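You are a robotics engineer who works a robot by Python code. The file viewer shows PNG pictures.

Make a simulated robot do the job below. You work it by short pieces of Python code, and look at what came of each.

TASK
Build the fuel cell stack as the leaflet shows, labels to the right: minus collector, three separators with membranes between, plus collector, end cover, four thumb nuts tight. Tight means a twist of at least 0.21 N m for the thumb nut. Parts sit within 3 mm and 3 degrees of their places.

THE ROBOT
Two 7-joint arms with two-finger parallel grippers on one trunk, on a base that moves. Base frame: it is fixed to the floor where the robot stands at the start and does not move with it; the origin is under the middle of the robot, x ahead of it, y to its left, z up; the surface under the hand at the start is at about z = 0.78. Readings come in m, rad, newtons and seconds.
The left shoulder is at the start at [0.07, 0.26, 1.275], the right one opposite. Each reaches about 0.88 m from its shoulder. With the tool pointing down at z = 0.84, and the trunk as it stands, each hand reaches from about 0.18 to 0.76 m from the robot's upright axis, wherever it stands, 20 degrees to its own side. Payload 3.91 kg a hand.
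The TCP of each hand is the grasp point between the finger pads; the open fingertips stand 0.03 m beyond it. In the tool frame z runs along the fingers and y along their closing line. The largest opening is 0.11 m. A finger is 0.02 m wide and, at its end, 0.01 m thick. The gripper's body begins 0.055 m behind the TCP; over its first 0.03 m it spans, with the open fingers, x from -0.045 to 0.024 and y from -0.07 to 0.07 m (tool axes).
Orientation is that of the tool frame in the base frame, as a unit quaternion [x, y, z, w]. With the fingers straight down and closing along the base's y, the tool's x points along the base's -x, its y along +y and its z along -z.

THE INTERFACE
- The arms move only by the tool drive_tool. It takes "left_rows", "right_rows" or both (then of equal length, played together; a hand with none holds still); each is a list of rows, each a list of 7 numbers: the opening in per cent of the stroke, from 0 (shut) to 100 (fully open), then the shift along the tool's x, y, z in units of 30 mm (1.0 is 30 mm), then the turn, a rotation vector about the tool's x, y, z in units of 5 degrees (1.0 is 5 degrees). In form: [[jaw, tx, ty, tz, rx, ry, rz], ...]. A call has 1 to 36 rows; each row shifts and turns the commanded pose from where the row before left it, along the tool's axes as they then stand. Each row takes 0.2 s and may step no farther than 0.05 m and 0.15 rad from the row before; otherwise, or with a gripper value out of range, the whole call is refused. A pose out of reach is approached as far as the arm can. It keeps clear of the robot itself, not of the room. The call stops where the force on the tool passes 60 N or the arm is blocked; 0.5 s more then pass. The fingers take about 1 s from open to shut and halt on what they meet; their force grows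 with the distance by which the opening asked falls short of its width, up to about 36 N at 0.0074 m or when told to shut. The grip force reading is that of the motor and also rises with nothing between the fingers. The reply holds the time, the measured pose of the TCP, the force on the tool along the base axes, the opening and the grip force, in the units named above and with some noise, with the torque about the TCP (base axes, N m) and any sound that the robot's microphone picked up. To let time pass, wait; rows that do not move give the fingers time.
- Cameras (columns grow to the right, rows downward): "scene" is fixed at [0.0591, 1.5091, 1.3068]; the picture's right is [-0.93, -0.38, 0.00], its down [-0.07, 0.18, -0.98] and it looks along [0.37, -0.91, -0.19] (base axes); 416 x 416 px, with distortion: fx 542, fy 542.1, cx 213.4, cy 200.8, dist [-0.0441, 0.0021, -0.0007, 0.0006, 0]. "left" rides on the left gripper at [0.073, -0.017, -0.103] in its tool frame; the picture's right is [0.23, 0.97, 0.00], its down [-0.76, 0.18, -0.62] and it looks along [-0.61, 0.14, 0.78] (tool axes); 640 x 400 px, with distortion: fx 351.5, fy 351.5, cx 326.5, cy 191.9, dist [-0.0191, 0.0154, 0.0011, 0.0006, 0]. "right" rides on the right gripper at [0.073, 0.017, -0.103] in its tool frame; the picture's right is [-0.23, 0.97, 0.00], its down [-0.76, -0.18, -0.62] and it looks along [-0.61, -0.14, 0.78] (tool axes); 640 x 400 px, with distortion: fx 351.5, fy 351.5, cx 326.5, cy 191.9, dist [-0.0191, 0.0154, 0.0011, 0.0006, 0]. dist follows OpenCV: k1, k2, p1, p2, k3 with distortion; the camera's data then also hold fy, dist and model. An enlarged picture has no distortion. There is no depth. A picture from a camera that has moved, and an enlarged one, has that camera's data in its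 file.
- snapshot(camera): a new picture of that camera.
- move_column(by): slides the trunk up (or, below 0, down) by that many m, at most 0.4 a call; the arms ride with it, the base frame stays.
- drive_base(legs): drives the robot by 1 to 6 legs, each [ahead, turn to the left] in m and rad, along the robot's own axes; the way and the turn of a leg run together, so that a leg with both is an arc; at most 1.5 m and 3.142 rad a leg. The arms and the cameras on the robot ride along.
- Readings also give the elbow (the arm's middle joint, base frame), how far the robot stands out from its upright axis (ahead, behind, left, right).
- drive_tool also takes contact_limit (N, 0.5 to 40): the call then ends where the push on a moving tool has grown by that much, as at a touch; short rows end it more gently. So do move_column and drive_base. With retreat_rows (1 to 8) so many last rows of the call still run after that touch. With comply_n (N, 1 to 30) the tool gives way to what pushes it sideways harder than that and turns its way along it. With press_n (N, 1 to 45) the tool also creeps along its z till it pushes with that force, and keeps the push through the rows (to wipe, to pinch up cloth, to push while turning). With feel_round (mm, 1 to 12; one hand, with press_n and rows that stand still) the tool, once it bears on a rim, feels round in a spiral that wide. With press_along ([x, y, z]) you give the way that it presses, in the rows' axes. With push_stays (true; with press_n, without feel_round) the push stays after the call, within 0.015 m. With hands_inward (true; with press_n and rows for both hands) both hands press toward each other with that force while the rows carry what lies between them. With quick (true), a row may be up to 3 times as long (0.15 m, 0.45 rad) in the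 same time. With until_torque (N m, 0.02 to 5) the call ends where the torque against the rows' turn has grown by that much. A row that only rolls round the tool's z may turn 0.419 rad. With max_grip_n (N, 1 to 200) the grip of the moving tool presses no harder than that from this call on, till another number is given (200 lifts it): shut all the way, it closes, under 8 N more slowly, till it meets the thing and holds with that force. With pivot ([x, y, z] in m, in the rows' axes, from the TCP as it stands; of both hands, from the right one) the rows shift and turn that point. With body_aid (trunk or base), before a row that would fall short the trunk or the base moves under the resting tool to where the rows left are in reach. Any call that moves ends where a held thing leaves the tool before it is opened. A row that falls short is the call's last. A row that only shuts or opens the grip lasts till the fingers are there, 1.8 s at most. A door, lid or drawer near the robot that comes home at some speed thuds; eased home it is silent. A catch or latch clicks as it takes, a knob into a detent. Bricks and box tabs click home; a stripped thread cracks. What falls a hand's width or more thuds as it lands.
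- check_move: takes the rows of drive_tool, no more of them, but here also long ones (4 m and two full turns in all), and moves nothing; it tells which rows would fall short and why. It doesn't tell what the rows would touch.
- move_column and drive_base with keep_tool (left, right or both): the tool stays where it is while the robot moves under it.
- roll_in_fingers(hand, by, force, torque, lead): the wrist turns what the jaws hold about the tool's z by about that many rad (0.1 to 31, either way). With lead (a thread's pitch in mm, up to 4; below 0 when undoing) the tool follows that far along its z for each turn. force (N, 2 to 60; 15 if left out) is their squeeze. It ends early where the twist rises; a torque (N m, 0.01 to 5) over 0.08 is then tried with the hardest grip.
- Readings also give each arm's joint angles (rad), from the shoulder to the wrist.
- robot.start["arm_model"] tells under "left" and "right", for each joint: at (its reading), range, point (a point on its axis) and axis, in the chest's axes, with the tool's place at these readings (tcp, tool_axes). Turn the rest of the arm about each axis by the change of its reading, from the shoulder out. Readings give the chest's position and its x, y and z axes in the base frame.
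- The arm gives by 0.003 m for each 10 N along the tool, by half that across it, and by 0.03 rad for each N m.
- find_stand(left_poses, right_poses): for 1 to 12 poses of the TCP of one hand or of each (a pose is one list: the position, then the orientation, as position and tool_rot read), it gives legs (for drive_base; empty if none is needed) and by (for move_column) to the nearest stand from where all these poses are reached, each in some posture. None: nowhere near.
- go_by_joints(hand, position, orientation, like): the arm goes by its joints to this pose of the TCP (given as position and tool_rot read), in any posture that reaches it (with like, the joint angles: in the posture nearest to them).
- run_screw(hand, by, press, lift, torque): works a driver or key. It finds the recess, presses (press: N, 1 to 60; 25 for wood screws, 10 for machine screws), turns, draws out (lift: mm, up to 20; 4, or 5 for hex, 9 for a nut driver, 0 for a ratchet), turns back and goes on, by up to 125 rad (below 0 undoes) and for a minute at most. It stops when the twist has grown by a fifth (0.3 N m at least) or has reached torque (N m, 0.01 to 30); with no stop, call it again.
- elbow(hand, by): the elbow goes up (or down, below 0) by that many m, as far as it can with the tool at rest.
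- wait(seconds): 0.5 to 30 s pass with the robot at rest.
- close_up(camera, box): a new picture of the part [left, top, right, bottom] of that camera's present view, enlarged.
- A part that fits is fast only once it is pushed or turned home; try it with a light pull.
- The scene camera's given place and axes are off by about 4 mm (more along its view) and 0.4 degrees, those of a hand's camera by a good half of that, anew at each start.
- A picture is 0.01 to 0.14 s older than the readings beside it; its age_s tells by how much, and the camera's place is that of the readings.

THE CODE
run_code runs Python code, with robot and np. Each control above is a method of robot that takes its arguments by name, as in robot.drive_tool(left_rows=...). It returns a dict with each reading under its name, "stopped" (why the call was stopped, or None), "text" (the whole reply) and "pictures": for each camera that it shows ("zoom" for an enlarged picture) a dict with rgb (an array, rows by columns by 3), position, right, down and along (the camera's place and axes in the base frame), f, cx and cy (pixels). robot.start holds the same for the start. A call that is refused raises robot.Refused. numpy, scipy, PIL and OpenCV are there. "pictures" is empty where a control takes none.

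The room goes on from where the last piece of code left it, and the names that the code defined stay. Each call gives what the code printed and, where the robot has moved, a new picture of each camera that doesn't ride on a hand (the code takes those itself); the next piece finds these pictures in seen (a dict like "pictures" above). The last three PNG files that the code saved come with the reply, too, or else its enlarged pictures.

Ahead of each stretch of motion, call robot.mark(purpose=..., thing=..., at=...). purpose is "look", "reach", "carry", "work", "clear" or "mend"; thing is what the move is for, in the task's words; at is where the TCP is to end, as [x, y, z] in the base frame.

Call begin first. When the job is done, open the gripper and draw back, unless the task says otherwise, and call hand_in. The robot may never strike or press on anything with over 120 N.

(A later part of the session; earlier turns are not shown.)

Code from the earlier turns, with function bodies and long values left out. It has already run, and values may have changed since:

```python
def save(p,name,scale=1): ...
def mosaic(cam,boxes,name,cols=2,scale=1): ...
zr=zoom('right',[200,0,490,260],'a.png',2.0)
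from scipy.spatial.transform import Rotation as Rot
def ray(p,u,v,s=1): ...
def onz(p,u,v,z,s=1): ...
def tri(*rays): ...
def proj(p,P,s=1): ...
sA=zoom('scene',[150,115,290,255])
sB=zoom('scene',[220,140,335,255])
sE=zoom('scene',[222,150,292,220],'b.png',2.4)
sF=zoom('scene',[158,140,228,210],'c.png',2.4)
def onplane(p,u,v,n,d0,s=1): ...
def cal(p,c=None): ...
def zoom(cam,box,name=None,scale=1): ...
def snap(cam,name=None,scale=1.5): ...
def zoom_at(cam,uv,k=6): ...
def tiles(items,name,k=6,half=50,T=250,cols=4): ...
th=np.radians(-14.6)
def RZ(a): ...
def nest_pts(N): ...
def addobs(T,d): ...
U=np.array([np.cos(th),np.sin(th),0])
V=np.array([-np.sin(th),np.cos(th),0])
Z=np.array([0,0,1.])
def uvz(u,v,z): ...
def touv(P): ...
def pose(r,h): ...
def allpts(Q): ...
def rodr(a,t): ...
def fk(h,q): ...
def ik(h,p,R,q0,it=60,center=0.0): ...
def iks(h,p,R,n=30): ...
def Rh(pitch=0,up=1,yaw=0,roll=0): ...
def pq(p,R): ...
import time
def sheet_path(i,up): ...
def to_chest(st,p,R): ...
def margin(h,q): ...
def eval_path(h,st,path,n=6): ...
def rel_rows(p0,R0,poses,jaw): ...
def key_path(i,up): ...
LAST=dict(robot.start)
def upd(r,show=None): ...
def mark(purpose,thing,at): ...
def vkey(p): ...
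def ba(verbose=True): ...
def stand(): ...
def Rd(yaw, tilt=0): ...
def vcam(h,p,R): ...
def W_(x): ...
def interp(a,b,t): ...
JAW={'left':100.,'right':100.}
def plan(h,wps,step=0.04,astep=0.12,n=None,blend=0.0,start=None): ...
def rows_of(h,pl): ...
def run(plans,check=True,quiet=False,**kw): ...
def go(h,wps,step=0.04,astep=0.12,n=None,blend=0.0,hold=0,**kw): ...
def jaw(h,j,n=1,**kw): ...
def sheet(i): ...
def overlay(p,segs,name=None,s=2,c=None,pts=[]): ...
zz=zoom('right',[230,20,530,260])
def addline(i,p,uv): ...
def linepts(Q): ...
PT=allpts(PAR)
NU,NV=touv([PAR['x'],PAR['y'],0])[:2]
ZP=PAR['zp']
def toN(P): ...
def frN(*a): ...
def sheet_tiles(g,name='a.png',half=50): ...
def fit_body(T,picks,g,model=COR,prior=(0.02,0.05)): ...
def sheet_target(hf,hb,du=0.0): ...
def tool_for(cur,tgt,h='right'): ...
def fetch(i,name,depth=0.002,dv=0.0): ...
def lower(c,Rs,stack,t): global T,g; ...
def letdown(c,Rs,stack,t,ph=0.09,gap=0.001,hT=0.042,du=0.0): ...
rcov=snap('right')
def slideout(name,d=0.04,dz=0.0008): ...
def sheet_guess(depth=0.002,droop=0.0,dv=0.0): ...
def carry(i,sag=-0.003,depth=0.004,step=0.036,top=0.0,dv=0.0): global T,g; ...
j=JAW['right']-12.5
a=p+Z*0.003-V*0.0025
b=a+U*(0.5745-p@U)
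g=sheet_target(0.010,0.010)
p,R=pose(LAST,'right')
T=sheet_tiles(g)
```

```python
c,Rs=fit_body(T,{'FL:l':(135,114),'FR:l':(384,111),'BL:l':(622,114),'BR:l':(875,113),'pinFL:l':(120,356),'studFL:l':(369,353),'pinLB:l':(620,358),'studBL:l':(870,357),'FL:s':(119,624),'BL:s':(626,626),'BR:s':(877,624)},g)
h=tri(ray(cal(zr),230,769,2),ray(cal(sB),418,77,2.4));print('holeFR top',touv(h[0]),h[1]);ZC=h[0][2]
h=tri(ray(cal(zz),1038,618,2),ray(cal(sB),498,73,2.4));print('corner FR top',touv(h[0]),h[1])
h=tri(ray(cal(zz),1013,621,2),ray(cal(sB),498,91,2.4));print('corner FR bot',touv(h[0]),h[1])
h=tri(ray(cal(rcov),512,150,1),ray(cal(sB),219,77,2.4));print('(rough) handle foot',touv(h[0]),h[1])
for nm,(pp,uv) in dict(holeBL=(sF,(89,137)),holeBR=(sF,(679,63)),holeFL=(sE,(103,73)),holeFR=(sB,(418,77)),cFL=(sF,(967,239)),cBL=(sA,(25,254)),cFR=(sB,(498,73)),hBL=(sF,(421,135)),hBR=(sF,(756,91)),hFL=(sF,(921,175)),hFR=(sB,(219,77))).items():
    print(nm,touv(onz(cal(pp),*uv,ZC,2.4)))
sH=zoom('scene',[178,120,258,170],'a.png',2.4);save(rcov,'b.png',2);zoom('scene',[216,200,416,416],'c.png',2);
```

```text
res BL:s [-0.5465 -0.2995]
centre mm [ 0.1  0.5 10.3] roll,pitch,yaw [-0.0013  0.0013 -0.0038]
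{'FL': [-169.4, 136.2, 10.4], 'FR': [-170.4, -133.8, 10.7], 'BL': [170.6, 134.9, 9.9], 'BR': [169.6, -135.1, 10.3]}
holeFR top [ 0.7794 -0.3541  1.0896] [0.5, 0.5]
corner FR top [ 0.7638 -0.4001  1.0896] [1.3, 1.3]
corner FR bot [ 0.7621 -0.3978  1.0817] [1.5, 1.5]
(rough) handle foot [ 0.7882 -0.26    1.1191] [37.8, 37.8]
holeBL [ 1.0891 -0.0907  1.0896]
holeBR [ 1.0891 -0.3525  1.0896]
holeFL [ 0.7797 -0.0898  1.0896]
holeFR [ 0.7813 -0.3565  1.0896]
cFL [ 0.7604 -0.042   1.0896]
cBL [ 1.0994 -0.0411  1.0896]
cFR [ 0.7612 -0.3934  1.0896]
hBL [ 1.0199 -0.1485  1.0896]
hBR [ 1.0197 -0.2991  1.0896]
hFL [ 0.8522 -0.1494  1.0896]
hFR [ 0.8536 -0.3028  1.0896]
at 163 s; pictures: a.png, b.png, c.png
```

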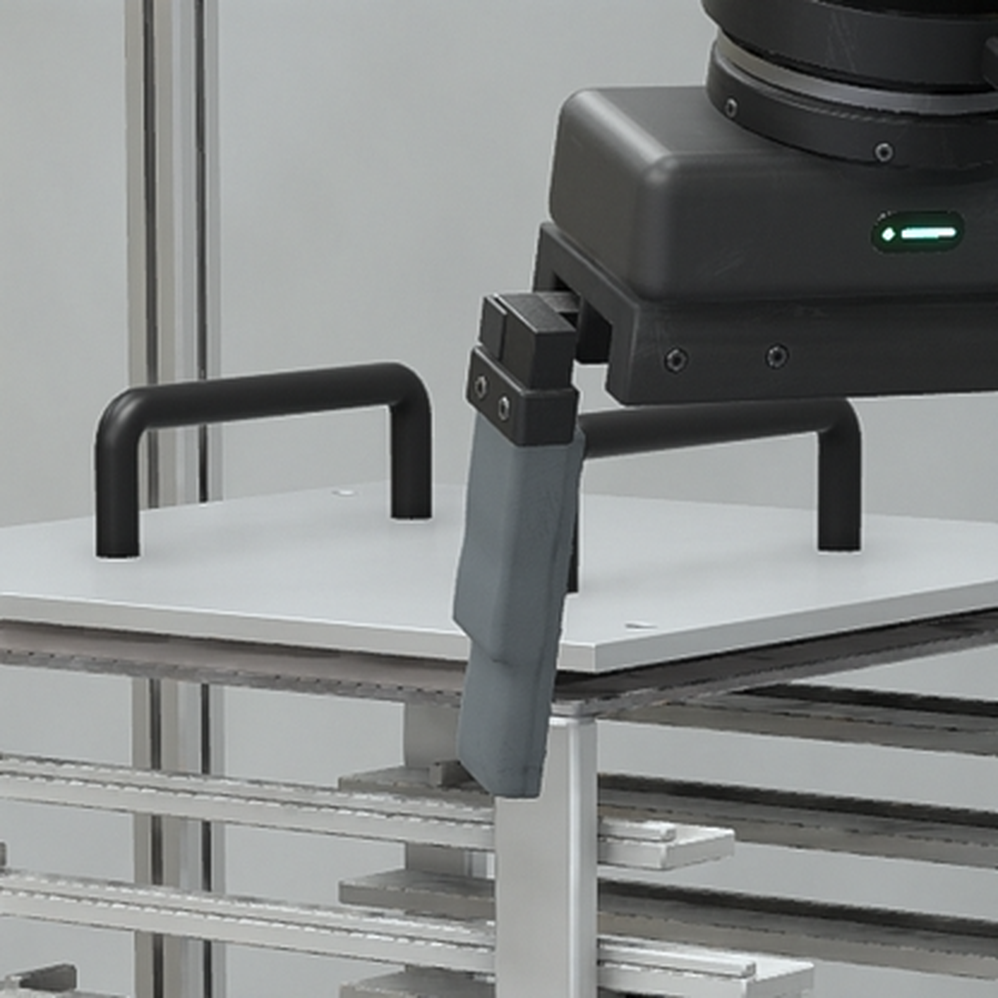

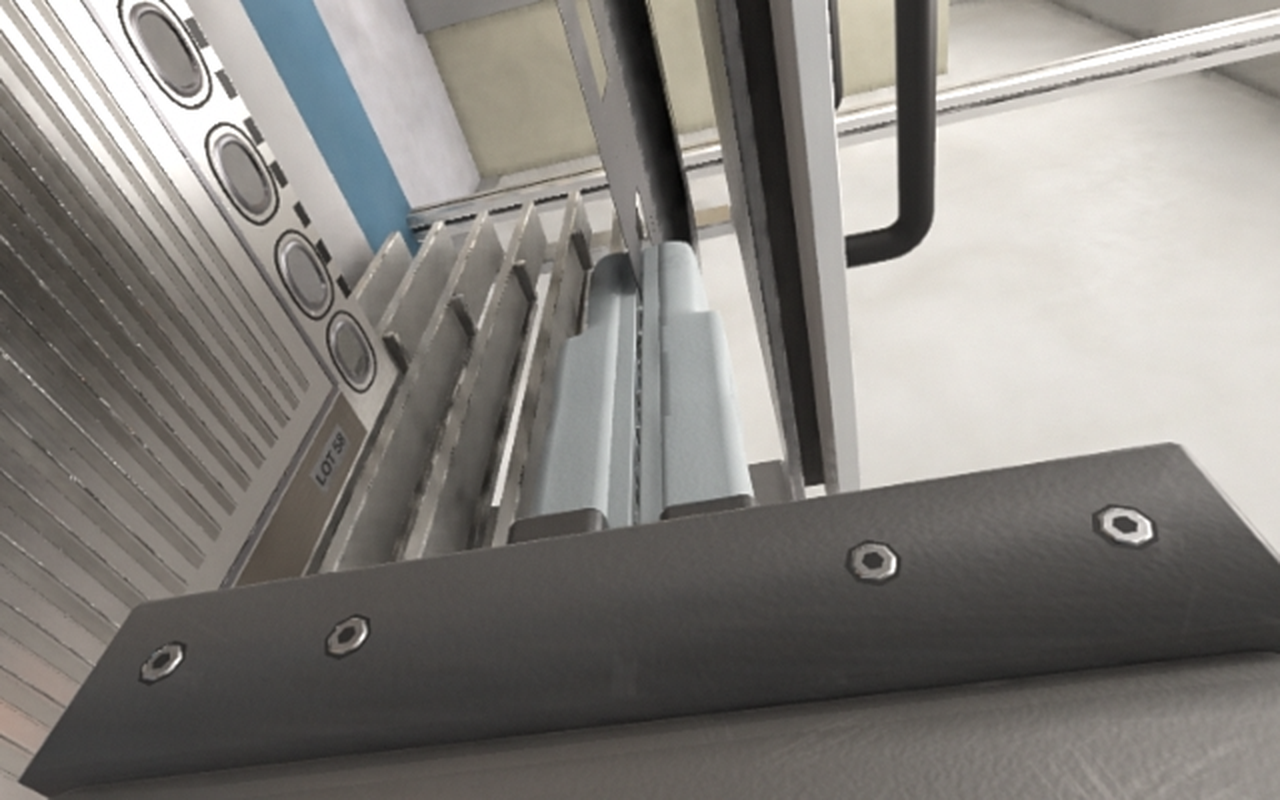

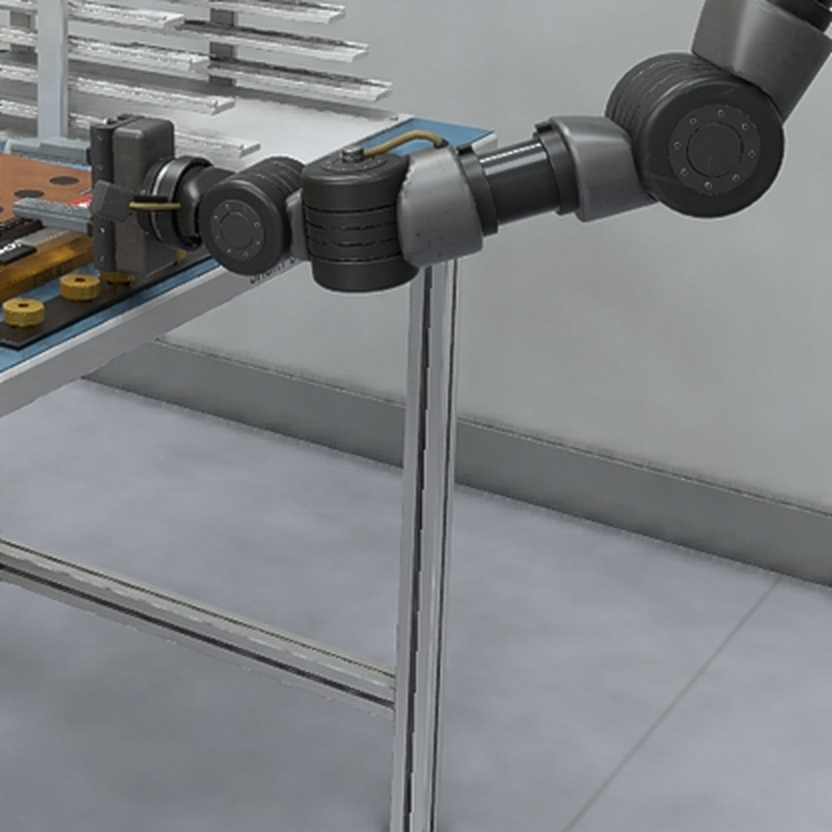

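```python
sS=snap('scene')
print('posts',touv(onz(cal(sS),45,254,0.779)),touv(onz(cal(sA),303,694,0.779,2.4)))
print('leaflet top', touv(onplane(cal(sS),53,175,V,0.42)), 'table FR',touv(onz(cal(sS),339,235,0.779)))
for uv in [(270,376),(270,416)]: print('bar',touv(onplane(cal(sH),*uv,U,1.0195,2.4)))
s_=stand();t=time.time()
for az in (0,40,90):
    out=[]
    for r_ in (0.25,0.30,0.34,0.38,0.42):
        P=np.array([s_[0],s_[1],0.10])+RZ(s_[2]+np.radians(az))@[r_,0,0]
        f=robot.find_stand(left_poses=[pq(P,RZ(s_[2]+np.radians(az+180))@np.diag([-1.,1,-1]))]);out.append((r_,f['text'].replace('\n',' ')))
    print(az,out,time.time()-t)
```

```text
posts [1.1682 0.4243 0.779 ] [ 1.1775 -0.3687  0.779 ]
leaflet top [1.1043 0.42   1.0512] table FR [ 0.4852 -0.3942  0.779 ]
bar [ 1.0195 -0.2243  1.1402]
bar [ 1.0195 -0.2242  1.1275]
0 [(0.25, 'legs: [[0.0, 1.107], [-0.1677, 0.0], [0.0, -1.107]] by: -0.6'), (0.3, 'legs: [[0.0, -1.571], [0.15, 0.0], [0.0, 1.571]] by: -0.5'), (0.34, 'legs: [] by: -0.6'), (0.38, 'legs: [] by: -0.7'), (0.42, 'legs: [] by: -0.7')] 1.7363204956054688
40 [(0.25, 'legs: [[0.0, 0.785], [-0.1061, 0.0], [0.0, -0.785]] by: -0.5'), (0.3, 'legs: [[-0.075, 0.0]] by: -0.5'), (0.34, 'legs: [] by: -0.5'), (0.38, 'legs: [] by: -0.5'), (0.42, 'legs: [] by: -0.5')] 3.1918249130249023
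90 [(0.25, 'legs: [[0.0, -1.571], [0.15, 0.0], [0.0, 1.571]] by: -0.5'), (0.3, 'legs: [[0.0, -1.571], [0.075, 0.0], [0.0, 1.571]] by: -0.5'), (0.34, 'legs: [] by: -0.5'), (0.38, 'legs: [] by: -0.5'), (0.42, 'legs: [] by: -0.5')] 4.8105998039245605
at 163 s; pictures: scene
```

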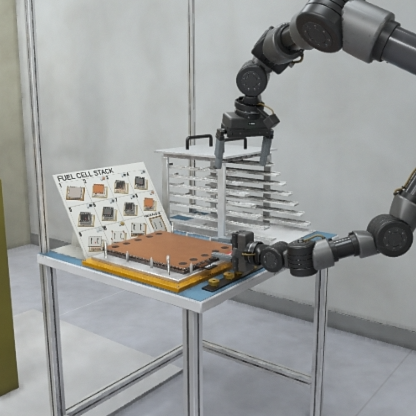

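```python
CC=uvz(0.9355,-0.224,1.134)       # mid point between the handle bars
def grip_pose(h,C,yaw,al,be,flip,d=0.004):
    """cover frame: x along the handles, y to the left handle; yaw 0 = as on the nest. al: lean outward, be: lean toward -x"""
    s=1 if h=='left' else -1;Rc=RZ(th+yaw)
    R=Rc@Rot.from_euler('x',-s*al).as_matrix()@Rot.from_euler('y',-be).as_matrix()@np.diag([-1.,1,-1])@RZ(np.pi*flip)
    return C+Rc@[0,s*0.084,0]-R[:,2]*d,R
def mkst(u,v,hd,z): P=uvz(u,v,0);return (P[0],P[1],th+hd,z)
CN=uvz(NU,NV,ZP+0.0107+0.020+0.0445)
def cover_path(h,A,B,gp):
    a0=to_chest(A,*grip_pose(h,CC,-np.pi/2,*gp));out=[a0]
    Ca=RZ(A[2])@(RZ(B[2]).T@(CN-[B[0],B[1],0]))+[A[0],A[1],0];Ca[2]=CC[2]+0.03;ya=A[2]-B[2]
    for t in np.linspace(0,1,4): out.append(to_chest(A,*grip_pose(h,(CC+Z*0.03)*(1-t)+Ca*t,-np.pi/2*(1-t)+ya*t,*gp)))
    for z in (0.18,0.09,0): out.append(to_chest(B,*grip_pose(h,CN+Z*z,0,*gp)))
    return out
def spheres(h,q):
    p,R,pts,_=fk(h,q);S=[]
    for t in (0.5,0.75,1): S.append((pts[1]*(1-t)+pts[3]*t,0.06))
    for t in (0.33,0.66,1): S.append((pts[3]*(1-t)+pts[4]*t,0.05))
    S+=[(pts[5],0.055),(p+R@[0,0,-0.12],0.04),(p+R@[-0.005,0.03,-0.08],0.038),(p+R@[-0.005,-0.03,-0.08],0.038),(p+R@[0.087,0.017*(1 if h=='right' else -1),-0.115],0.025)]
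    return np.array([s[0] for s in S]),np.array([s[1] for s in S])
def torso_clear(P,r):
    d=np.maximum(np.abs(P-[0.03,0,-0.3])-[0.12,0.14,0.42],0);return (np.linalg.norm(d,axis=1)-r).min()
def eval_arm(h,path,seeds):
    best=(-9,None)
    for q in seeds:
        sc=9;qs=[]
        for k,(p,R) in enumerate(path):
            q,e=ik(h,p,R,q,it=50 if k==0 else 22,center=0.3);qs.append(q)
            if e>1e-3: sc=-1;break
            sc=min(sc,margin(h,q),torso_clear(*spheres(h,q))*8)
        if sc>best[0]: best=(sc,qs)
    return best
SEED={'left':lambda f:[[1.0,0.3,0,1.0,0,-1.5,f*2.5],[1.0,0.3,0,1.0,0,-1.5,-f*2.5],[1.2,0.6,-1.0,1.0,-0.8,-0.8,f*2.5+0.3],[2.0,0,-2.0,1.0,-0.9,0.5,2.1-f*3]],
      'right':lambda f:[[1.0,0.3,0,1.0,0,-1.5,f*2.5],[1.0,0.3,0,1.0,0,-1.5,-f*2.5],[1.2,0.6,-1.0,1.0,-0.8,-0.8,f*2.5+0.3],[2.0,0,-2.0,1.0,-0.9,0.5,2.1-f*3]]}
t=time.time();RES=[]
for v,hA,hB,zt in [(0.03,-30,10,1.35),(0.06,-35,5,1.35),(0.0,-25,15,1.35)]:
    A=mkst(0.25,v,np.radians(hA),zt);B=mkst(0.25,v,np.radians(hB),zt);best={}
    for h in ('left','right'):
        L=[]
        for al in ((-15,0) if h=='left' else (15,30)):
            for be in ((30,45) if h=='left' else (0,20,40)):
                for f in (0,1):
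                    gp=(np.radians(al),np.radians(be),f);sc,qs=eval_arm(h,cover_path(h,A,B,gp),SEED[h](f))
                    if sc>0: L.append((round(sc,2),al,be,f,qs))
        L.sort(key=lambda x:-x[0]);best[h]=L;print(v,hA,hB,h,[tuple(map(float,x[:4])) for x in L[:6]],round(time.time()-t))
    RES.append((A,B,best))
```

```text
0.03 -30 10 left [(0.29, 0.0, 45.0, 1.0), (0.22, -15.0, 30.0, 1.0), (0.2, -15.0, 45.0, 1.0), (0.1, 0.0, 45.0, 0.0), (0.06, -15.0, 45.0, 0.0), (0.05, 0.0, 30.0, 1.0)] 1
0.03 -30 10 right [(0.33, 30.0, 0.0, 1.0), (0.11, 15.0, 0.0, 1.0), (0.1, 30.0, 20.0, 1.0), (0.09, 30.0, 40.0, 0.0), (0.09, 30.0, 40.0, 1.0)] 3
0.06 -35 5 left [(0.22, 0.0, 45.0, 1.0), (0.2, -15.0, 30.0, 1.0), (0.15, -15.0, 45.0, 1.0), (0.09, 0.0, 30.0, 1.0), (0.03, 0.0, 45.0, 0.0)] 4
0.06 -35 5 right [(0.25, 30.0, 0.0, 1.0), (0.05, 30.0, 20.0, 1.0), (0.04, 30.0, 40.0, 0.0), (0.04, 30.0, 40.0, 1.0)] 6
0.0 -25 15 left [(0.24, -15.0, 30.0, 1.0), (0.24, -15.0, 45.0, 1.0), (0.21, 0.0, 45.0, 1.0), (0.19, -15.0, 30.0, 0.0), (0.15, 0.0, 45.0, 0.0), (0.14, -15.0, 45.0, 0.0)] 7
0.0 -25 15 right [(0.32, 30.0, 0.0, 1.0), (0.22, 15.0, 0.0, 1.0), (0.13, 30.0, 20.0, 1.0)] 8
at 163 s; pictures: none, as the robot has not moved
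```

```python
def pair_clear(ql,qr):
    Pl,rl=spheres('left',ql);Pr,rr_=spheres('right',qr)
    return (np.linalg.norm(Pl[:,None]-Pr[None],axis=2)-rl[:,None]-rr_[None]).min()
t=time.time();RES=[]
for u in (0.24,):
 for v in (0.02,0.06,0.10):
  for hA in (-22,-30):
   for zt in (1.276,1.36):
    hB=12
    A=mkst(u,v,np.radians(hA),zt);B=mkst(u,v,np.radians(hB),zt);best={}
    for h in ('left','right'):
        L=[]
        for al,be in (((-15,35),(-10,45),(0,45),(-20,45)) if h=='left' else ((22,0),(32,0),(30,-10))):
            gp=(np.radians(al),np.radians(be),1);sc,qs=eval_arm(h,cover_path(h,A,B,gp),SEED[h](1))
            if sc>0: L.append((round(sc,2),al,be,qs))
        best[h]=L
    o=[(min(l[0],r[0],5*min(pair_clear(a,b) for a,b in zip(l[3],r[3]))),l,r) for l in best['left'] for r in best['right']]
    if o:
        b=max(o,key=lambda x:x[0]);RES.append((b[0],(u,v,hA,hB,zt),b[1],b[2]))
        print(u,v,hA,zt,round(b[0],2),np.array(b[1][:3]),np.array(b[2][:3]))
RES.sort(key=lambda x:-x[0]);b=RES[0];print(b[1]);print(np.round(b[2][3],2));print(np.round(b[3][3],2));print([round(pair_clear(x,y),3) for x,y in zip(b[2][3],b[3][3])],time.time()-t)
```

```text
0.24 0.02 -22 1.276 0.19 [  0.19 -20.    45.  ] [ 0.26 22.    0.  ]
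0.24 0.02 -22 1.36 0.19 [  0.19 -20.    45.  ] [ 0.29 22.    0.  ]
0.24 0.02 -30 1.276 0.25 [  0.25 -10.    45.  ] [ 0.29 32.    0.  ]
0.24 0.02 -30 1.36 0.25 [  0.25 -10.    45.  ] [ 0.31 32.    0.  ]
0.24 0.06 -22 1.276 0.09 [  0.09 -20.    45.  ] [ 0.26 22.    0.  ]
0.24 0.06 -22 1.36 0.04 [  0.04 -20.    45.  ] [ 0.3 22.   0. ]
0.24 0.06 -30 1.276 0.25 [  0.25 -10.    45.  ] [ 0.33 32.    0.  ]
0.24 0.06 -30 1.36 0.24 [  0.24 -10.    45.  ] [ 0.25 22.    0.  ]
0.24 0.1 -30 1.276 0.13 [  0.13 -20.    45.  ] [ 0.26 22.    0.  ]
0.24 0.1 -30 1.36 0.13 [  0.13 -20.    45.  ] [ 0.31 22.    0.  ]
(0.24, 0.02, -30, 12, 1.276)
[[ 1.75  0.38 -1.89  0.87 -0.64  0.48 -1.88]
 [ 1.77  0.37 -1.8   0.82 -0.76  0.48 -1.95]
 [ 1.72  0.6  -1.57  1.43 -0.9  -0.08 -1.58]
 [ 1.8   0.64 -1.62  1.82 -1.07 -0.4  -1.02]
 [ 2.1   0.47 -1.97  2.13 -1.22 -0.48 -0.22]
 [ 1.88  0.46 -1.99  2.11 -1.19 -0.71 -0.24]
 [ 1.56  0.51 -1.88  2.01 -1.13 -0.93 -0.45]
 [ 1.21  0.59 -1.71  1.87 -0.75 -1.09 -1.02]]
[[ 1.81 -0.1  -1.67  1.16 -1.14 -0.11  0.76]
 [ 1.9  -0.11 -1.73  1.16 -1.12 -0.01  0.8 ]
 [ 1.91  0.08 -1.71  1.45 -1.04  0.02  0.64]
 [ 1.89  0.21 -1.68  1.6  -0.99  0.12  0.41]
 [ 1.88  0.3  -1.66  1.67 -0.97  0.25  0.16]
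 [ 1.69  0.3  -1.67  1.68 -0.94  0.08  0.07]
 [ 1.48  0.3  -1.66  1.62 -0.91 -0.05 -0.08]
 [ 1.27  0.28 -1.62  1.48 -0.86 -0.14 -0.29]]
[np.float64(0.087), np.float64(0.087), np.float64(0.087), np.float64(0.087), np.float64(0.087), np.float64(0.087), np.float64(0.087), np.float64(0.087)] 10.436127662658691
at 163 s; pictures: none, as the robot has not moved
```

```python
BOX=[((0.765,-0.38,0.78),(1.11,-0.068,1.072)),((0.485,-0.40,0.73),(1.2,0.44,0.78)),((0.57,0.03,0.78),(0.98,0.44,0.85)),((1.04,0.03,0.78),(1.15,0.43,1.06)),((0.99,0.03,0.78),(1.15,0.43,0.92)),((1.15,-0.40,0.7),(1.2,-0.35,2)),((1.15,0.39,0.7),(1.2,0.44,2))]
BOX+=[((0.58+0.028*i,-0.38,0.78),(0.8,-0.075,0.82+0.036*i)) for i in range(7)]
BLO=np.array([b[0] for b in BOX]);BHI=np.array([b[1] for b in BOX]);MUV=np.stack([U,V,Z])
def env_clear(h,q,st,upto=None):
    P,r=spheres(h,q);P=(P@RZ(st[2]).T+[st[0],st[1],st[3]])@MUV.T
    d=np.linalg.norm(np.maximum(np.maximum(BLO[None]-P[:,None],P[:,None]-BHI[None]),0),axis=2)-r[:,None]
    return d[:upto].min()
GP={'left':(np.radians(-10),np.radians(45),1),'right':(np.radians(30),0.0,1)}
for v,hA,hB in [(0.05,-30,-8),(0.05,-30,0),(0.04,-32,-8)]:
    A=mkst(0.24,v,np.radians(hA),1.276);B=mkst(0.24,v,np.radians(hB),1.276);QS={}
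    for h in GP:
        sc,qs=eval_arm(h,cover_path(h,A,B,GP[h]),SEED[h](1));QS[h]=qs
        print(v,hA,hB,h,round(sc,2),np.round([env_clear(h,q,A if k<5 else B) for k,q in enumerate(qs)],3),np.round(qs[0],2),np.round(qs[-1],2))
B=mkst(0.24,0.05,np.radians(-8),1.276)
tg={'n1':(0.524,0.339,0.815),'n4':(0.52,0.157,0.815),'FL':(0.645,0.391,0.88),'FR':(0.644,0.08,0.88),'BL':(0.905,0.39,0.88),'BR':(0.904,0.078,0.88)}
for k,w in tg.items():
    S=iks('left',*to_chest(B,uvz(*w),Rd(0)),40)
    sc=lambda q:min(margin('left',np.r_[q[:6],0]),8*torso_clear(*spheres('left',q)),8*env_clear('left',q,B,7))
    S.sort(key=lambda q:-sc(q));print(k,len(S),[(round(sc(q),2),q.round(2).tolist()) for q in S[:2]])
```

```text
0.05 -30 -8 left -1 [0.074 0.094 0.061 0.113] [ 1.25 -0.22  0.64  0.85 -0.12 -1.55  1.95] [ 0.74  0.2  -0.16  2.11  0.54 -1.98  2.53]
0.05 -30 -8 right 0.22 [0.082 0.112 0.113 0.114 0.113 0.124 0.091 0.039] [ 1.82 -0.07 -1.69  1.12 -1.15 -0.05  0.7 ] [ 1.32 -0.18 -1.7   1.02 -0.92  0.1  -0.52]
0.05 -30 0 left 0.16 [0.074 0.104 0.104 0.107 0.125 0.236 0.146 0.056] [ 1.73  0.28 -1.92  0.73 -0.62  0.54 -1.86] [ 1.28  0.69 -1.84  2.03 -1.06 -1.19 -0.49]
0.05 -30 0 right 0.32 [0.082 0.112 0.113 0.118 0.12  0.124 0.091 0.028] [ 1.82 -0.07 -1.69  1.12 -1.15 -0.05  0.7 ] [ 1.31  0.03 -1.67  1.25 -0.9  -0.01 -0.41]
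0.04 -32 -8 left -1 [0.063 0.075 0.049 0.11 ] [ 1.22 -0.21  0.67  0.96 -0.12 -1.63  1.93] [ 0.73  0.2  -0.1   2.12  0.52 -1.98  2.5 ]
0.04 -32 -8 right 0.19 [0.082 0.112 0.112 0.114 0.114 0.124 0.091 0.04 ] [ 1.81 -0.14 -1.68  1.05 -1.15 -0.04  0.67] [ 1.32 -0.21 -1.7   0.99 -0.92  0.1  -0.53]
n1 15 [(np.float64(0.08), [1.25, -0.32, 2.24, 2.36, 1.22, -0.75, 2.84]), (np.float64(0.07), [-0.16, 0.75, -0.82, 2.36, 1.31, -1.94, -0.14])]
n4 5 [(np.float64(0.03), [1.49, -0.03, -2.54, 2.27, -0.78, -0.63, -2.5]), (np.float64(0.03), [1.49, -0.03, -2.54, 2.27, -0.78, -0.63, -2.5])]
FL 8 [(np.float64(0.28), [1.42, 1.12, -1.93, 2.17, -1.18, -0.33, 2.71]), (np.float64(0.04), [1.79, 0.97, -2.53, 2.18, -0.84, -0.3, 2.74])]
FR 7 [(np.float64(0.37), [1.56, 0.14, -2.08, 1.98, -1.1, -0.21, -2.78]), (np.float64(0.2), [1.45, 0.19, -1.92, 1.96, -1.27, -0.25, -2.82])]
BL 11 [(np.float64(0.38), [1.52, 0.61, -2.08, 1.0, -1.08, 0.24, 2.17]), (np.float64(0.3), [1.47, 0.62, -1.94, 0.96, -1.17, 0.17, 2.1])]
BR 17 [(np.float64(0.27), [0.94, -0.13, 0.03, 0.68, -1.08, -1.69, 1.31]), (np.float64(0.26), [0.91, -0.14, 0.05, 0.73, -1.01, -1.72, 1.23])]
at 163 s; pictures: none, as the robot has not moved
```

```python
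NUT={1:(0.5245,0.339),2:(0.523,0.2705),3:(0.5226,0.2206),4:(0.5205,0.157)}
STUD={k:tuple(touv(PT['stud'+k])[:2]) for k in ('FL','FR','BL','BR')};print(STUD)
def nut_path(h,B,yaw):
    n=(1,2) if h=='left' else (4,3);s=('FL','BL') if h=='left' else ('FR','BR')
    p0,R0=grip_pose(h,CN,0,*GP[h]);R=Rd(yaw)
    W=[(p0,R0,0),(p0-R0[:,2]*0.07,R0,0)]+[(uvz(*w),R,0) for w in [NUT[n[0]]+(0.92,),NUT[n[0]]+(0.817,),NUT[n[0]]+(0.91,),STUD[s[0]]+(0.91,),STUD[s[0]]+(0.88,),NUT[n[1]]+(0.91,),NUT[n[1]]+(0.817,),NUT[n[1]]+(0.93,),STUD[s[0]]+(0.93,),STUD[s[1]]+(0.92,),STUD[s[1]]+(0.88,)]]
    out=[]
    for a,b in zip(W[:-1],W[1:]):
        m=int(np.ceil(max(np.linalg.norm(a[0]-b[0])/0.1,Rot.from_matrix(a[1].T@b[1]).magnitude()/0.5)))
        out+=[to_chest(B,*interp(a,b,(k+1)/m)[:2]) for k in range(m)]
    return out
t=time.time()
for u,v in ((0.24,0.05),(0.24,0.09)):
  for hB in (3,8,13):
    for zt in (1.22,1.276,1.32):
        B=mkst(u,v,np.radians(hB),zt);o=[]
        for h,seed in (('left',[1.25,0.65,-1.8,1.95,-0.9,-1.1,-0.7]),('right',[1.3,0.15,-1.65,1.35,-0.9,-0.05,-0.35])):
            L=[]
            for yaw in ((-170,-120,120) if h=='left' else (170,120,-120)):
                sc,qs=eval_arm(h,nut_path(h,B,np.radians(yaw)),[seed]);L.append((round(float(sc),2),yaw,len(qs),round(float(min(env_clear(h,q,B,7) for q in qs)),3)))
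            o.append(max(L))
        print(u,v,hB,zt,o)
print(time.time()-t)
```

```text
{'FL': (np.float64(0.645451306935414), np.float64(0.3915080590848934)), 'FR': (np.float64(0.6442526617208308), np.float64(0.0795548710594046)), 'BL': (np.float64(0.9051186593921249), np.float64(0.3905103163422217)), 'BR': (np.float64(0.9039200141775418), np.float64(0.07855712831673294))}
0.24 0.05 3 1.22 [(-1.0, 120, 2, 0.173), (-1.0, 170, 4, 0.046)]
0.24 0.05 3 1.276 [(-1.0, 120, 3, 0.173), (-1.0, 170, 4, 0.046)]
0.24 0.05 3 1.32 [(0.05, 120, 21, 0.08), (-1.0, 170, 4, 0.046)]
0.24 0.05 8 1.22 [(-1.0, 120, 3, 0.173), (-1.0, 170, 12, 0.046)]
0.24 0.05 8 1.276 [(-1.0, 120, 20, 0.089), (-1.0, 170, 12, 0.046)]
0.24 0.05 8 1.32 [(-1.0, 120, 20, 0.089), (-1.0, 170, 12, 0.046)]
0.24 0.05 13 1.22 [(-1.0, 120, 20, 0.092), (-1.0, 170, 12, 0.046)]
0.24 0.05 13 1.276 [(-1.0, 120, 20, 0.093), (-1.0, 170, 12, 0.046)]
0.24 0.05 13 1.32 [(-1.0, 120, 20, 0.098), (0.03, 120, 21, 0.046)]
0.24 0.09 3 1.22 [(-1.0, 120, 2, 0.173), (-1.0, 170, 12, 0.046)]
0.24 0.09 3 1.276 [(-1.0, 120, 3, 0.173), (-1.0, 170, 12, 0.046)]
0.24 0.09 3 1.32 [(0.03, 120, 21, 0.08), (-1.0, 170, 12, 0.046)]
0.24 0.09 8 1.22 [(-1.0, 120, 3, 0.173), (0.03, 170, 21, 0.046)]
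0.24 0.09 8 1.276 [(-1.0, 120, 21, 0.08), (0.03, 170, 21, 0.046)]
0.24 0.09 8 1.32 [(-1.0, 120, 20, 0.089), (0.04, 170, 21, 0.046)]
0.24 0.09 13 1.22 [(-1.0, 120, 20, 0.092), (0.1, 120, 21, 0.046)]
0.24 0.09 13 1.276 [(-1.0, 120, 20, 0.094), (0.1, 120, 21, 0.046)]
0.24 0.09 13 1.32 [(-1.0, 120, 20, 0.098), (0.1, 170, 21, 0.046)]
10.454709768295288
at 163 s; pictures: none, as the robot has not moved
```

```python
A=mkst(0.24,0.05,np.radians(-31),1.276);B=mkst(0.24,0.05,np.radians(16),1.276);QS={}
def Wst(st,x): return touv(RZ(st[2])@x+[st[0],st[1],st[3]]).round(2)
for h,seed in (('left',[1.75,0.38,-1.95,0.87,-0.6,0.5,-1.88]),('right',[1.9,-0.1,-2.1,1.16,-0.9,0.3,1.0])):
    sc,qs=eval_arm(h,cover_path(h,A,B,GP[h]),[seed]);QS[h]=qs;print(h,sc)
    for k,q in enumerate(qs):
        st_=A if k<5 else B;print(q.round(2),Wst(st_,fk(h,q)[2][3]),round(env_clear(h,q,st_,7),3))
PRE={}
for h in GP:
    p,R=grip_pose(h,CC+Z*0.075,-np.pi/2,*GP[h],d=0.02);pc,Rc=to_chest(A,p,R);q,e=ik(h,pc,Rc,QS[h][0],center=0.2);s_=stand()
    PRE[h]=(RZ(s_[2])@pc+[s_[0],s_[1],s_[3]],RZ(s_[2])@Rc,q);print(h,q.round(2),e,touv(PRE[h][0]))
    q0=np.array(LAST[h+'_joint angles'])
    for t in np.linspace(0,1,6):
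        p,R,pts,_=fk(h,q0*(1-t)+q*t);print(round(t,2),W_(p),W_(pts[5]),W_(pts[3]))
```

```text
left 0.27117110221970986
[ 1.72  0.31 -1.83  0.75 -0.71  0.48 -1.94] [0.79 0.12 1.32] 0.142
[ 1.76  0.3  -1.8   0.71 -0.77  0.51 -1.96] [0.79 0.12 1.34] 0.172
[ 1.71  0.52 -1.55  1.37 -0.91 -0.1  -1.58] [0.81 0.2  1.33] 0.172
[ 1.8   0.53 -1.62  1.77 -1.07 -0.41 -1.  ] [0.8  0.21 1.35] 0.172
[ 2.09  0.31 -1.95  2.05 -1.19 -0.46 -0.19] [0.76 0.14 1.45] 0.184
[ 1.88  0.29 -1.99  2.03 -1.18 -0.68 -0.21] [0.56 0.5  1.38] 0.304
[ 1.58  0.33 -1.91  1.93 -1.15 -0.9  -0.4 ] [0.56 0.51 1.27] 0.214
[ 1.24  0.42 -1.75  1.79 -0.82 -1.08 -0.93] [0.53 0.53 1.16] 0.124
right 0.2925834251136532
[ 1.88 -0.1  -1.83  1.13 -1.04  0.05  0.77] [ 0.51 -0.33  1.38] 0.175
[ 1.92 -0.11 -1.78  1.09 -1.1   0.08  0.74] [ 0.51 -0.33  1.4 ] 0.205
[ 1.92  0.13 -1.73  1.46 -1.05  0.07  0.62] [ 0.46 -0.41  1.4 ] 0.214
[ 1.92  0.31 -1.7   1.67 -1.01  0.13  0.43] [ 0.42 -0.46  1.4 ] 0.231
[ 1.92  0.45 -1.68  1.81 -1.    0.24  0.21] [ 0.38 -0.5   1.39] 0.249
[ 1.72  0.46 -1.69  1.82 -0.97  0.06  0.12] [ 0.75 -0.22  1.32] 0.154
[ 1.5   0.45 -1.67  1.76 -0.93 -0.08 -0.03] [ 0.76 -0.22  1.25] 0.091
[ 1.28  0.43 -1.62  1.62 -0.88 -0.18 -0.24] [ 0.74 -0.21  1.17] 0.019
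left [ 1.86  0.31 -1.83  0.72 -0.83  0.57 -1.94] 6.050232434031807e-08 [0.4891 0.6736 1.2219]
0.0 [0.41 0.38 1.16] [0.36 0.41 1.34] [0.12 0.53 1.44]
0.2 [0.44 0.42 1.18] [0.38 0.46 1.36] [0.12 0.56 1.43]
0.4 [0.46 0.47 1.2 ] [0.39 0.52 1.36] [0.11 0.59 1.42]
0.6 [0.48 0.53 1.21] [0.39 0.59 1.37] [0.1  0.62 1.4 ]
0.8 [0.49 0.6  1.22] [0.38 0.66 1.36] [0.09 0.65 1.39]
1.0 [0.49 0.67 1.22] [0.37 0.73 1.35] [0.08 0.68 1.37]
right [ 2.04 -0.11 -1.8   1.08 -1.12  0.2   0.76] 9.695502349685189e-09 [0.3984 0.5226 1.2253]
0.0 [0.58 0.24 0.86] [0.39 0.24 0.87] [0.13 0.1  0.94]
0.2 [0.57 0.48 1.1 ] [0.42 0.37 1.04] [0.21 0.15 1.01]
0.4 [0.43 0.63 1.24] [0.39 0.46 1.17] [0.27 0.18 1.11]
0.6 [0.3  0.68 1.25] [0.34 0.5  1.26] [0.3  0.2  1.22]
0.8 [0.3  0.64 1.2 ] [0.33 0.49 1.32] [0.3  0.2  1.33]
1.0 [0.4  0.52 1.23] [0.34 0.45 1.39] [0.27 0.18 1.44]
at 163 s; pictures: none, as the robot has not moved
```

```python
pr,Rr=pose(LAST,'right');pl,Rl=pose(LAST,'left')
def swing_twist(R0,R1,twist_hint,ts):
    z0,z1=R0[:,2],R1[:,2];ax=np.cross(z0,z1);an=np.arctan2(np.linalg.norm(ax),z0@z1);ax=ax/max(np.linalg.norm(ax),1e-9)
    Rs=rodr(ax,an)@R0;tw=np.arctan2(R1[:,0]@Rs[:,1],R1[:,0]@Rs[:,0]);tw+=2*np.pi*round((twist_hint-tw)/2/np.pi)
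    return [rodr(ax,an*t)@R0@RZ(tw*t) for t in ts],tw
ts=np.linspace(0,1,9)[1:]
RL,tw=swing_twist(Rl,PRE['left'][1],3.0,ts);print(tw)
WL=[(pl*(1-t)+PRE['left'][0]*t,R,100-55*t) for t,R in zip(ts,RL)]
RR,tw=swing_twist(Rr,PRE['right'][1],1.5,ts);print(tw)
p1=pr-U*0.03+Z*0.03
WR=[(p1,Rr,36)]+[(p1*(1-t)+PRE['right'][0]*t+(Z*0.06-V*0.08)*np.sin(np.pi*t),R,36+6*t) for t,R in zip(ts,RR)]
PL={'left':plan('left',WL,n=24),'right':plan('right',WR,n=24)}
print(robot.check_move(**{h+'_rows':rows_of(h,PL[h]) for h in PL})['text'])
def simq(h,pl_):
    q=np.array(LAST[h+'_joint angles']);out=[]
    for p,R,j in pl_:
        q,e=ik(h,*to_chest(stand(),p,R),q);out.append(q)
        if e>2e-3: print('sim short',h,len(out),e)
    return out
SQ={h:simq(h,PL[h]) for h in PL}
for k in range(2,24,3): print(SQ['left'][k].round(2),SQ['right'][k].round(2),W_(fk('right',SQ['right'][k])[2][3]),round(pair_clear(SQ['left'][k],SQ['right'][k]),3))
print([np.linalg.norm(np.array(rows_of(h,PL[h]))[:,4:],axis=1).max()*np.radians(5) for h in PL])
```

```text
3.3219421650341845
2.553142113122177
right hand would fall short: row 10, 11, 12, 13, 14, 15, 16, 17, 18, 19, 20, 21, 22, 23 (row 10: the arm would meet the robot's body; short by 0.004 m and 0.017 rad; no clear posture reaches the last pose from here; it does with the base 0.2 m ahead and 0.0 to the left; with body_aid the robot looks for a place from which the rows are in reach)
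sim short right 11 0.05363513024048352
sim short right 12 0.2269968289857442
sim short right 13 0.432782255968335
sim short right 14 0.5034933567368891
sim short right 15 0.5565181223277347
sim short right 16 0.6078324250367533
sim short right 17 0.654193234512128
sim short right 18 0.7000190273606295
sim short right 19 0.741230801481342
sim short right 20 0.7664671360395324
sim short right 21 0.6379689241539103
sim short right 22 0.9497592778638813
sim short right 23 0.9675931633306993
sim short right 24 0.712304025963729
[ 2.11 -0.05 -2.15  1.27 -0.78  0.52  1.84] [ 0.27 -0.15 -0.22  1.45  0.66 -0.2   1.55] [0.09 0.09 0.92] 0.23
[ 2.15  0.01 -2.26  1.3  -0.62  0.53  1.41] [ 0.29 -0.26 -0.15  1.76  0.68 -0.59  1.59] [0.08 0.13 0.93] 0.161
[ 2.17  0.06 -2.38  1.3  -0.44  0.53  0.99] [ 0.45 -0.37 -0.16  1.91  1.06 -0.89  1.49] [0.1  0.18 0.97] 0.165
[ 2.18  0.09 -2.5   1.27 -0.27  0.55  0.56] [ 0.82 -0.37  0.1   1.99  1.44 -0.81  0.92] [0.2  0.22 1.06] 0.239
[ 2.16  0.15 -2.54  1.21 -0.19  0.56  0.08] [ 1.1  -0.37 -0.01  2.19  1.44 -0.04  0.89] [0.24 0.24 1.14] 0.295
[ 2.12  0.21 -2.54  1.13 -0.15  0.59 -0.42] [ 1.27 -0.37 -0.02  2.1   1.44  0.36  1.33] [0.26 0.25 1.2 ] 0.298
[ 2.07  0.25 -2.54  1.02 -0.09  0.64 -0.9 ] [ 1.69 -0.37  0.6   1.65  1.44 -0.04  1.56] [0.27 0.23 1.34] 0.342
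[ 2.03  0.27 -2.54  0.91 -0.02  0.7  -1.24] [ 2.1  -0.37  1.73  2.43  1.44  0.04  2.18] [0.24 0.21 1.45] 0.364
[np.float64(0.14998605459118852), np.float64(0.13228026017628083)]
at 163 s; pictures: scene
```

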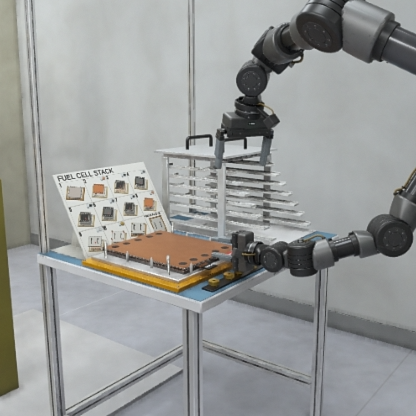

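```python
def here(st,p,R):
    s_=stand();pc,Rc=to_chest(st,p,R);return RZ(s_[2])@pc+[s_[0],s_[1],s_[3]],RZ(s_[2])@Rc
for nm,st_,C,y in (('pick',A,CC,-np.pi/2),('lift',A,CC+Z*0.05,-np.pi/2),('place',B,CN,0)):
    print(nm,robot.find_stand(**{h+'_poses':[pq(*here(st_,*grip_pose(h,C,y,*GP[h])))] for h in GP})['text'])
pw=pr-U*0.05+Z*0.05-V*0.03
qw,e=ik('right',*to_chest(stand(),pw,Rr),LAST['right_joint angles'])
for qi in ([2.05,0.6,-1.85,1.5,-1.1,0.25,0.9],[2.05,0.8,-1.9,1.6,-1.1,0.3,1.0]):
    P=[]
    for t in np.linspace(0,1,7):
        q=qw*(1-t)+np.array(qi)*t;p,R,pts,_=fk('right',q);P.append(p)
        print(round(t,2),W_(p),W_(pts[3]),round(pair_clear(PRE['left'][2],q),3),round(pair_clear(LAST['left_joint angles'],q),3))
    d=(P[-1]-P[0])/np.linalg.norm(P[-1]-P[0]);print('bulge',max(np.linalg.norm(np.cross(x-P[0],d)) for x in P),'at A',Wst(A,P[-1]),touv(RZ(A[2])@R[:,2]),touv(RZ(A[2])@R[:,0]))
print(touv([stand()[0],stand()[1],0]),np.degrees(stand()[2]-th))
```

```text
pick legs: [[0.15, 0.0]]
by: 0.0
lift legs: [[0.15, 0.0]]
by: 0.0
place legs: []
by: 0.0
0.0 [0.53 0.21 0.91] [0.08 0.06 0.91] 0.448 0.254
0.17 [0.54 0.38 1.11] [0.19 0.07 0.96] 0.287 0.082
0.33 [0.46 0.49 1.22] [0.27 0.07 1.03] 0.182 -0.039
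0.5 [0.39 0.54 1.23] [0.34 0.05 1.13] 0.149 -0.047
0.67 [0.39 0.5  1.2 ] [0.37 0.02 1.23] 0.169 -0.049
0.83 [0.46 0.4  1.18] [ 0.37 -0.02  1.33] 0.251 -0.017
1.0 [0.52 0.24 1.21] [ 0.34 -0.07  1.42] 0.387 0.115
bulge 0.3137264959500155 at A [ 0.69 -0.48  1.21] [ 0.4762  0.0486 -0.878 ] [-0.3642 -0.8979 -0.2472]
0.0 [0.53 0.21 0.91] [0.08 0.06 0.91] 0.448 0.254
0.17 [0.54 0.37 1.11] [0.19 0.06 0.96] 0.295 0.084
0.33 [0.46 0.47 1.21] [0.28 0.04 1.04] 0.204 -0.034
0.5 [0.41 0.5  1.22] [0.34 0.02 1.13] 0.187 -0.04
0.67 [0.42 0.45 1.18] [ 0.37 -0.03  1.24] 0.228 -0.034
0.83 [0.48 0.33 1.16] [ 0.36 -0.08  1.33] 0.331 0.049
1.0 [0.52 0.16 1.18] [ 0.33 -0.15  1.4 ] 0.477 0.187
bulge 0.36235096286383117 at A [ 0.61 -0.53  1.18] [ 0.4376  0.0974 -0.8939] [-0.5226 -0.7814 -0.341 ]
[-0.1745  0.193   0.    ] 23.401050771368592
at 163 s; pictures: scene
```

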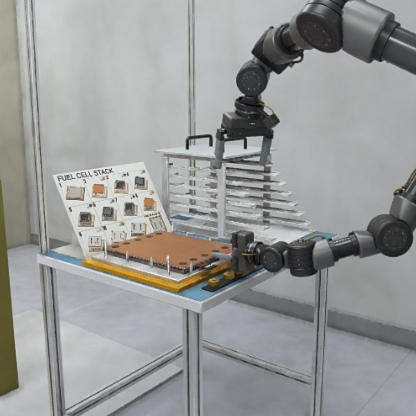

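```python
for h in GP:
    print(h,robot.find_stand(**{h+'_poses':[pq(*here(A,*grip_pose(h,CC,-np.pi/2,*GP[h])))]})['text'])
def from_chest(p,R): s_=stand();return RZ(s_[2])@p+[s_[0],s_[1],s_[3]],RZ(s_[2])@R
My=np.diag([1.,-1,1])
mp=[from_chest(My@p,My@R@My) for p,R in [to_chest(A,*grip_pose('right',CC+Z*0.06,-np.pi/2,*GP['right'],d=0.02))]+cover_path('right',A,B,GP['right'])]
RL2,tw=swing_twist(Rl,mp[0][1],3.0,[0.33,0.66]);print(tw)
print('mirrored right:',robot.check_move(left_rows=rel_rows(pl,Rl,[(pl*(1-t)+mp[0][0]*t,R) for t,R in zip((0.33,0.66),RL2)]+mp[:-1],40))['text'])
lp=[from_chest(*x) for x in cover_path('left',A,B,GP['left'])]
print('left:',robot.check_move(left_rows=rel_rows(pl,Rl,[w[:2] for w in WL]+lp,40))['text'])
```

```text
left legs: [[0.15, 0.0]]
by: 0.0
right legs: [[0.15, 0.0]]
by: 0.0
1.2102255617122906
mirrored right: every row is in reach
left: every row is in reach
at 163 s; pictures: scene
```

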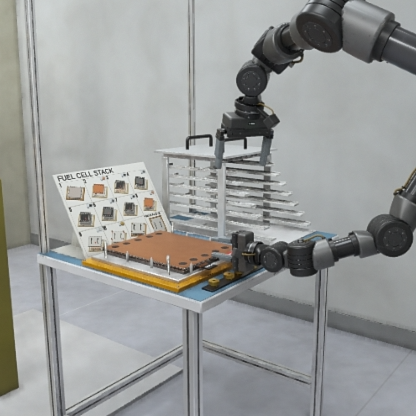

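```python
qi=np.array([2.0,0.55,-1.8,1.5,-1.15,0.15,0.8]);pi_,Ri_=from_chest(*fk('right',qi)[:2]);print(touv(pi_))
out=[]
for w in [(0.47,0.15,0.98),(0.45,0.05,1.0),(0.42,0.1,0.95),(0.42,0.0,0.95)]:
  for f in (0.0,0.4,0.7,1.0):
    Rw=swing_twist(Rr,Ri_,1.5,[f])[0][0]
    pl2=plan('right',[(p1,Rr,36),(uvz(*w),Rw,40)],n=10);qw=simq('right',pl2)[-1]
    Q=[qw*(1-t)+qi*t for t in np.linspace(0,1,12)];P=np.array([fk('right',q)[0] for q in Q]);d=(P[-1]-P[0])/np.linalg.norm(P[-1]-P[0])
    print(w,f,qw.round(2),'bulge %.2f len %.2f clear %.2f'%(max(np.linalg.norm(np.cross(x-P[0],d)) for x in P),np.linalg.norm(np.diff(P,axis=0),axis=1).sum(),min(pair_clear(PRE['left'][2],q) for q in Q)))
```

```text
[0.5172 0.2627 1.1944]
(0.47, 0.15, 0.98) 0.0 [ 0.05 -0.02 -0.27  1.93  0.73 -0.36  1.29] bulge 0.32 len 0.90 clear 0.16
(0.47, 0.15, 0.98) 0.4 [ 0.18 -0.27  0.11  2.1   0.54 -1.09  2.09] bulge 0.32 len 1.05 clear 0.15
sim short right 8 0.07692841558869577
sim short right 9 0.21009657530596015
sim short right 10 0.003271339871896505
(0.47, 0.15, 0.98) 0.7 [ 1.88 -0.37  2.43  2.05  0.79 -0.8   0.62] bulge 0.78 len 2.54 clear 0.27
sim short right 6 0.09118239931401083
sim short right 7 0.20802359926856284
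sim short right 8 0.16509460832739498
sim short right 9 0.01688318903174363
(0.47, 0.15, 0.98) 1.0 [ 1.8  -0.33  2.16  1.83  1.23 -0.36  1.43] bulge 0.75 len 2.52 clear 0.27
(0.45, 0.05, 1.0) 0.0 [-0.1   0.17 -0.15  2.15  0.65 -0.5   1.43] bulge 0.27 len 0.88 clear 0.20
sim short right 10 0.08474917889570029
(0.45, 0.05, 1.0) 0.4 [ 0.46 -0.33  1.12  2.27 -1.44 -1.25  2.97] bulge 0.24 len 1.02 clear 0.21
sim short right 7 0.005910773562200113
sim short right 8 0.09322922802827811
(0.45, 0.05, 1.0) 0.7 [ 1.77 -0.15  2.14  2.19  1.44 -0.79 -0.  ] bulge 0.83 len 2.46 clear 0.27
sim short right 6 0.1141129060765518
sim short right 7 0.1705895429578225
sim short right 8 0.03437093483784418
(0.45, 0.05, 1.0) 1.0 [ 1.79 -0.13  2.03  1.97  1.44 -0.31  1.08] bulge 0.84 len 2.47 clear 0.27
(0.42, 0.1, 0.95) 0.0 [-0.14  0.06 -0.26  2.04  0.71 -0.29  1.38] bulge 0.33 len 0.90 clear 0.19
(0.42, 0.1, 0.95) 0.4 [-0.07 -0.06  0.08  2.23  0.25 -1.07  2.55] bulge 0.31 len 0.92 clear 0.18
sim short right 8 0.2281631074283626
(0.42, 0.1, 0.95) 0.7 [ 1.74 -0.25  2.36  2.2   1.17 -0.98  0.16] bulge 0.80 len 2.51 clear 0.27
sim short right 6 0.10143947485369498
sim short right 7 0.23512079942590117
sim short right 8 0.11804371488938264
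sim short right 9 0.002560504072236267
(0.42, 0.1, 0.95) 1.0 [ 1.66 -0.28  2.05  2.01  1.44 -0.49  1.14] bulge 0.78 len 2.47 clear 0.26
(0.42, 0.0, 0.95) 0.0 [-0.28  0.26 -0.1   2.11  0.6  -0.34  1.64] bulge 0.27 len 0.86 clear 0.22
sim short right 9 0.025841752063778107
sim short right 10 0.09707259259011214
(0.42, 0.0, 0.95) 0.4 [ 0.27 -0.25  1.17  2.25 -1.44 -1.02  2.97] bulge 0.24 len 1.01 clear 0.21
(0.42, 0.0, 0.95) 0.7 [ 0.16  0.26  0.09  2.21  1.44 -1.87  2.38] bulge 0.14 len 0.98 clear 0.20
sim short right 6 0.0792052281047914
sim short right 7 0.13563952588531836
(0.42, 0.0, 0.95) 1.0 [ 1.71  0.03  2.1   2.01  1.44 -0.37  0.85] bulge 0.84 len 2.49 clear 0.28
at 163 s; pictures: none, as the robot has not moved
```

```python
mark('clear','plus collector',uvz(0.47,0.14,0.99))
a=plan('right',[(pr-U*0.03+Z*0.022,Rr,36),(uvz(0.47,0.14,0.99),Rr,42)],n=10,blend=0.02)
run({'left':plan('left',WL,n=25),'right':a+[a[-1]]*15})
mark('reach','end cover',grip_pose('right',CC,-np.pi/2,*GP['right'])[0])
try: upd(robot.go_by_joints(hand='right',position=pq(pi_,Ri_)[:3],orientation=pq(pi_,Ri_)[3:],like=list(map(float,qi))),['right'])
except robot.Refused as e: print(e)
print(touv(LAST['right_elbow']),touv(LAST['left_elbow']))
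zoom('scene',[85,190,285,330],'b.png',2.4);
```

```text
left joints allow a turn about the tool's z of : [1.745, -5.411]
   right joints allow a turn about the tool's z of : [1.571, -4.363]
left t 169.7 uvz [0.4896 0.6724 1.2221] zax [ 0.646 -0.307 -0.699] yax [-0.57  -0.803 -0.174] F [-0.1 -0.5 -0.1] M [-0.02 -0.01  0.03] w 0.0502 g 0.1 q [ 1.98  0.31 -2.28  0.88 -0.34  0.68 -1.5 ]
right t 169.7 uvz [0.4708 0.1424 0.9912] zax [ 0.999  0.003 -0.042] yax [ 0.042 -0.004  0.999] F [ 0.3 -0.3  0.2] M [-0.02  0.01  0.01] w 0.0455 g 0.0 q [ 0.05 -0.01 -0.26  1.97  0.73 -0.39  1.28]
right t 174.0 uvz [0.5172 0.2614 1.1947] zax [ 0.281  0.375 -0.883] yax [-0.744 -0.496 -0.448] F [ 0.1 -0.9 -0.3] M [0.   0.02 0.03] w 0.0455 g 0.1 q [ 1.97  0.55 -1.74  1.49 -1.19  0.13  0.78]
[ 0.3499 -0.0532  1.4031] [0.0692 0.6829 1.3965]
at 174 s; pictures: scene, b.png
```

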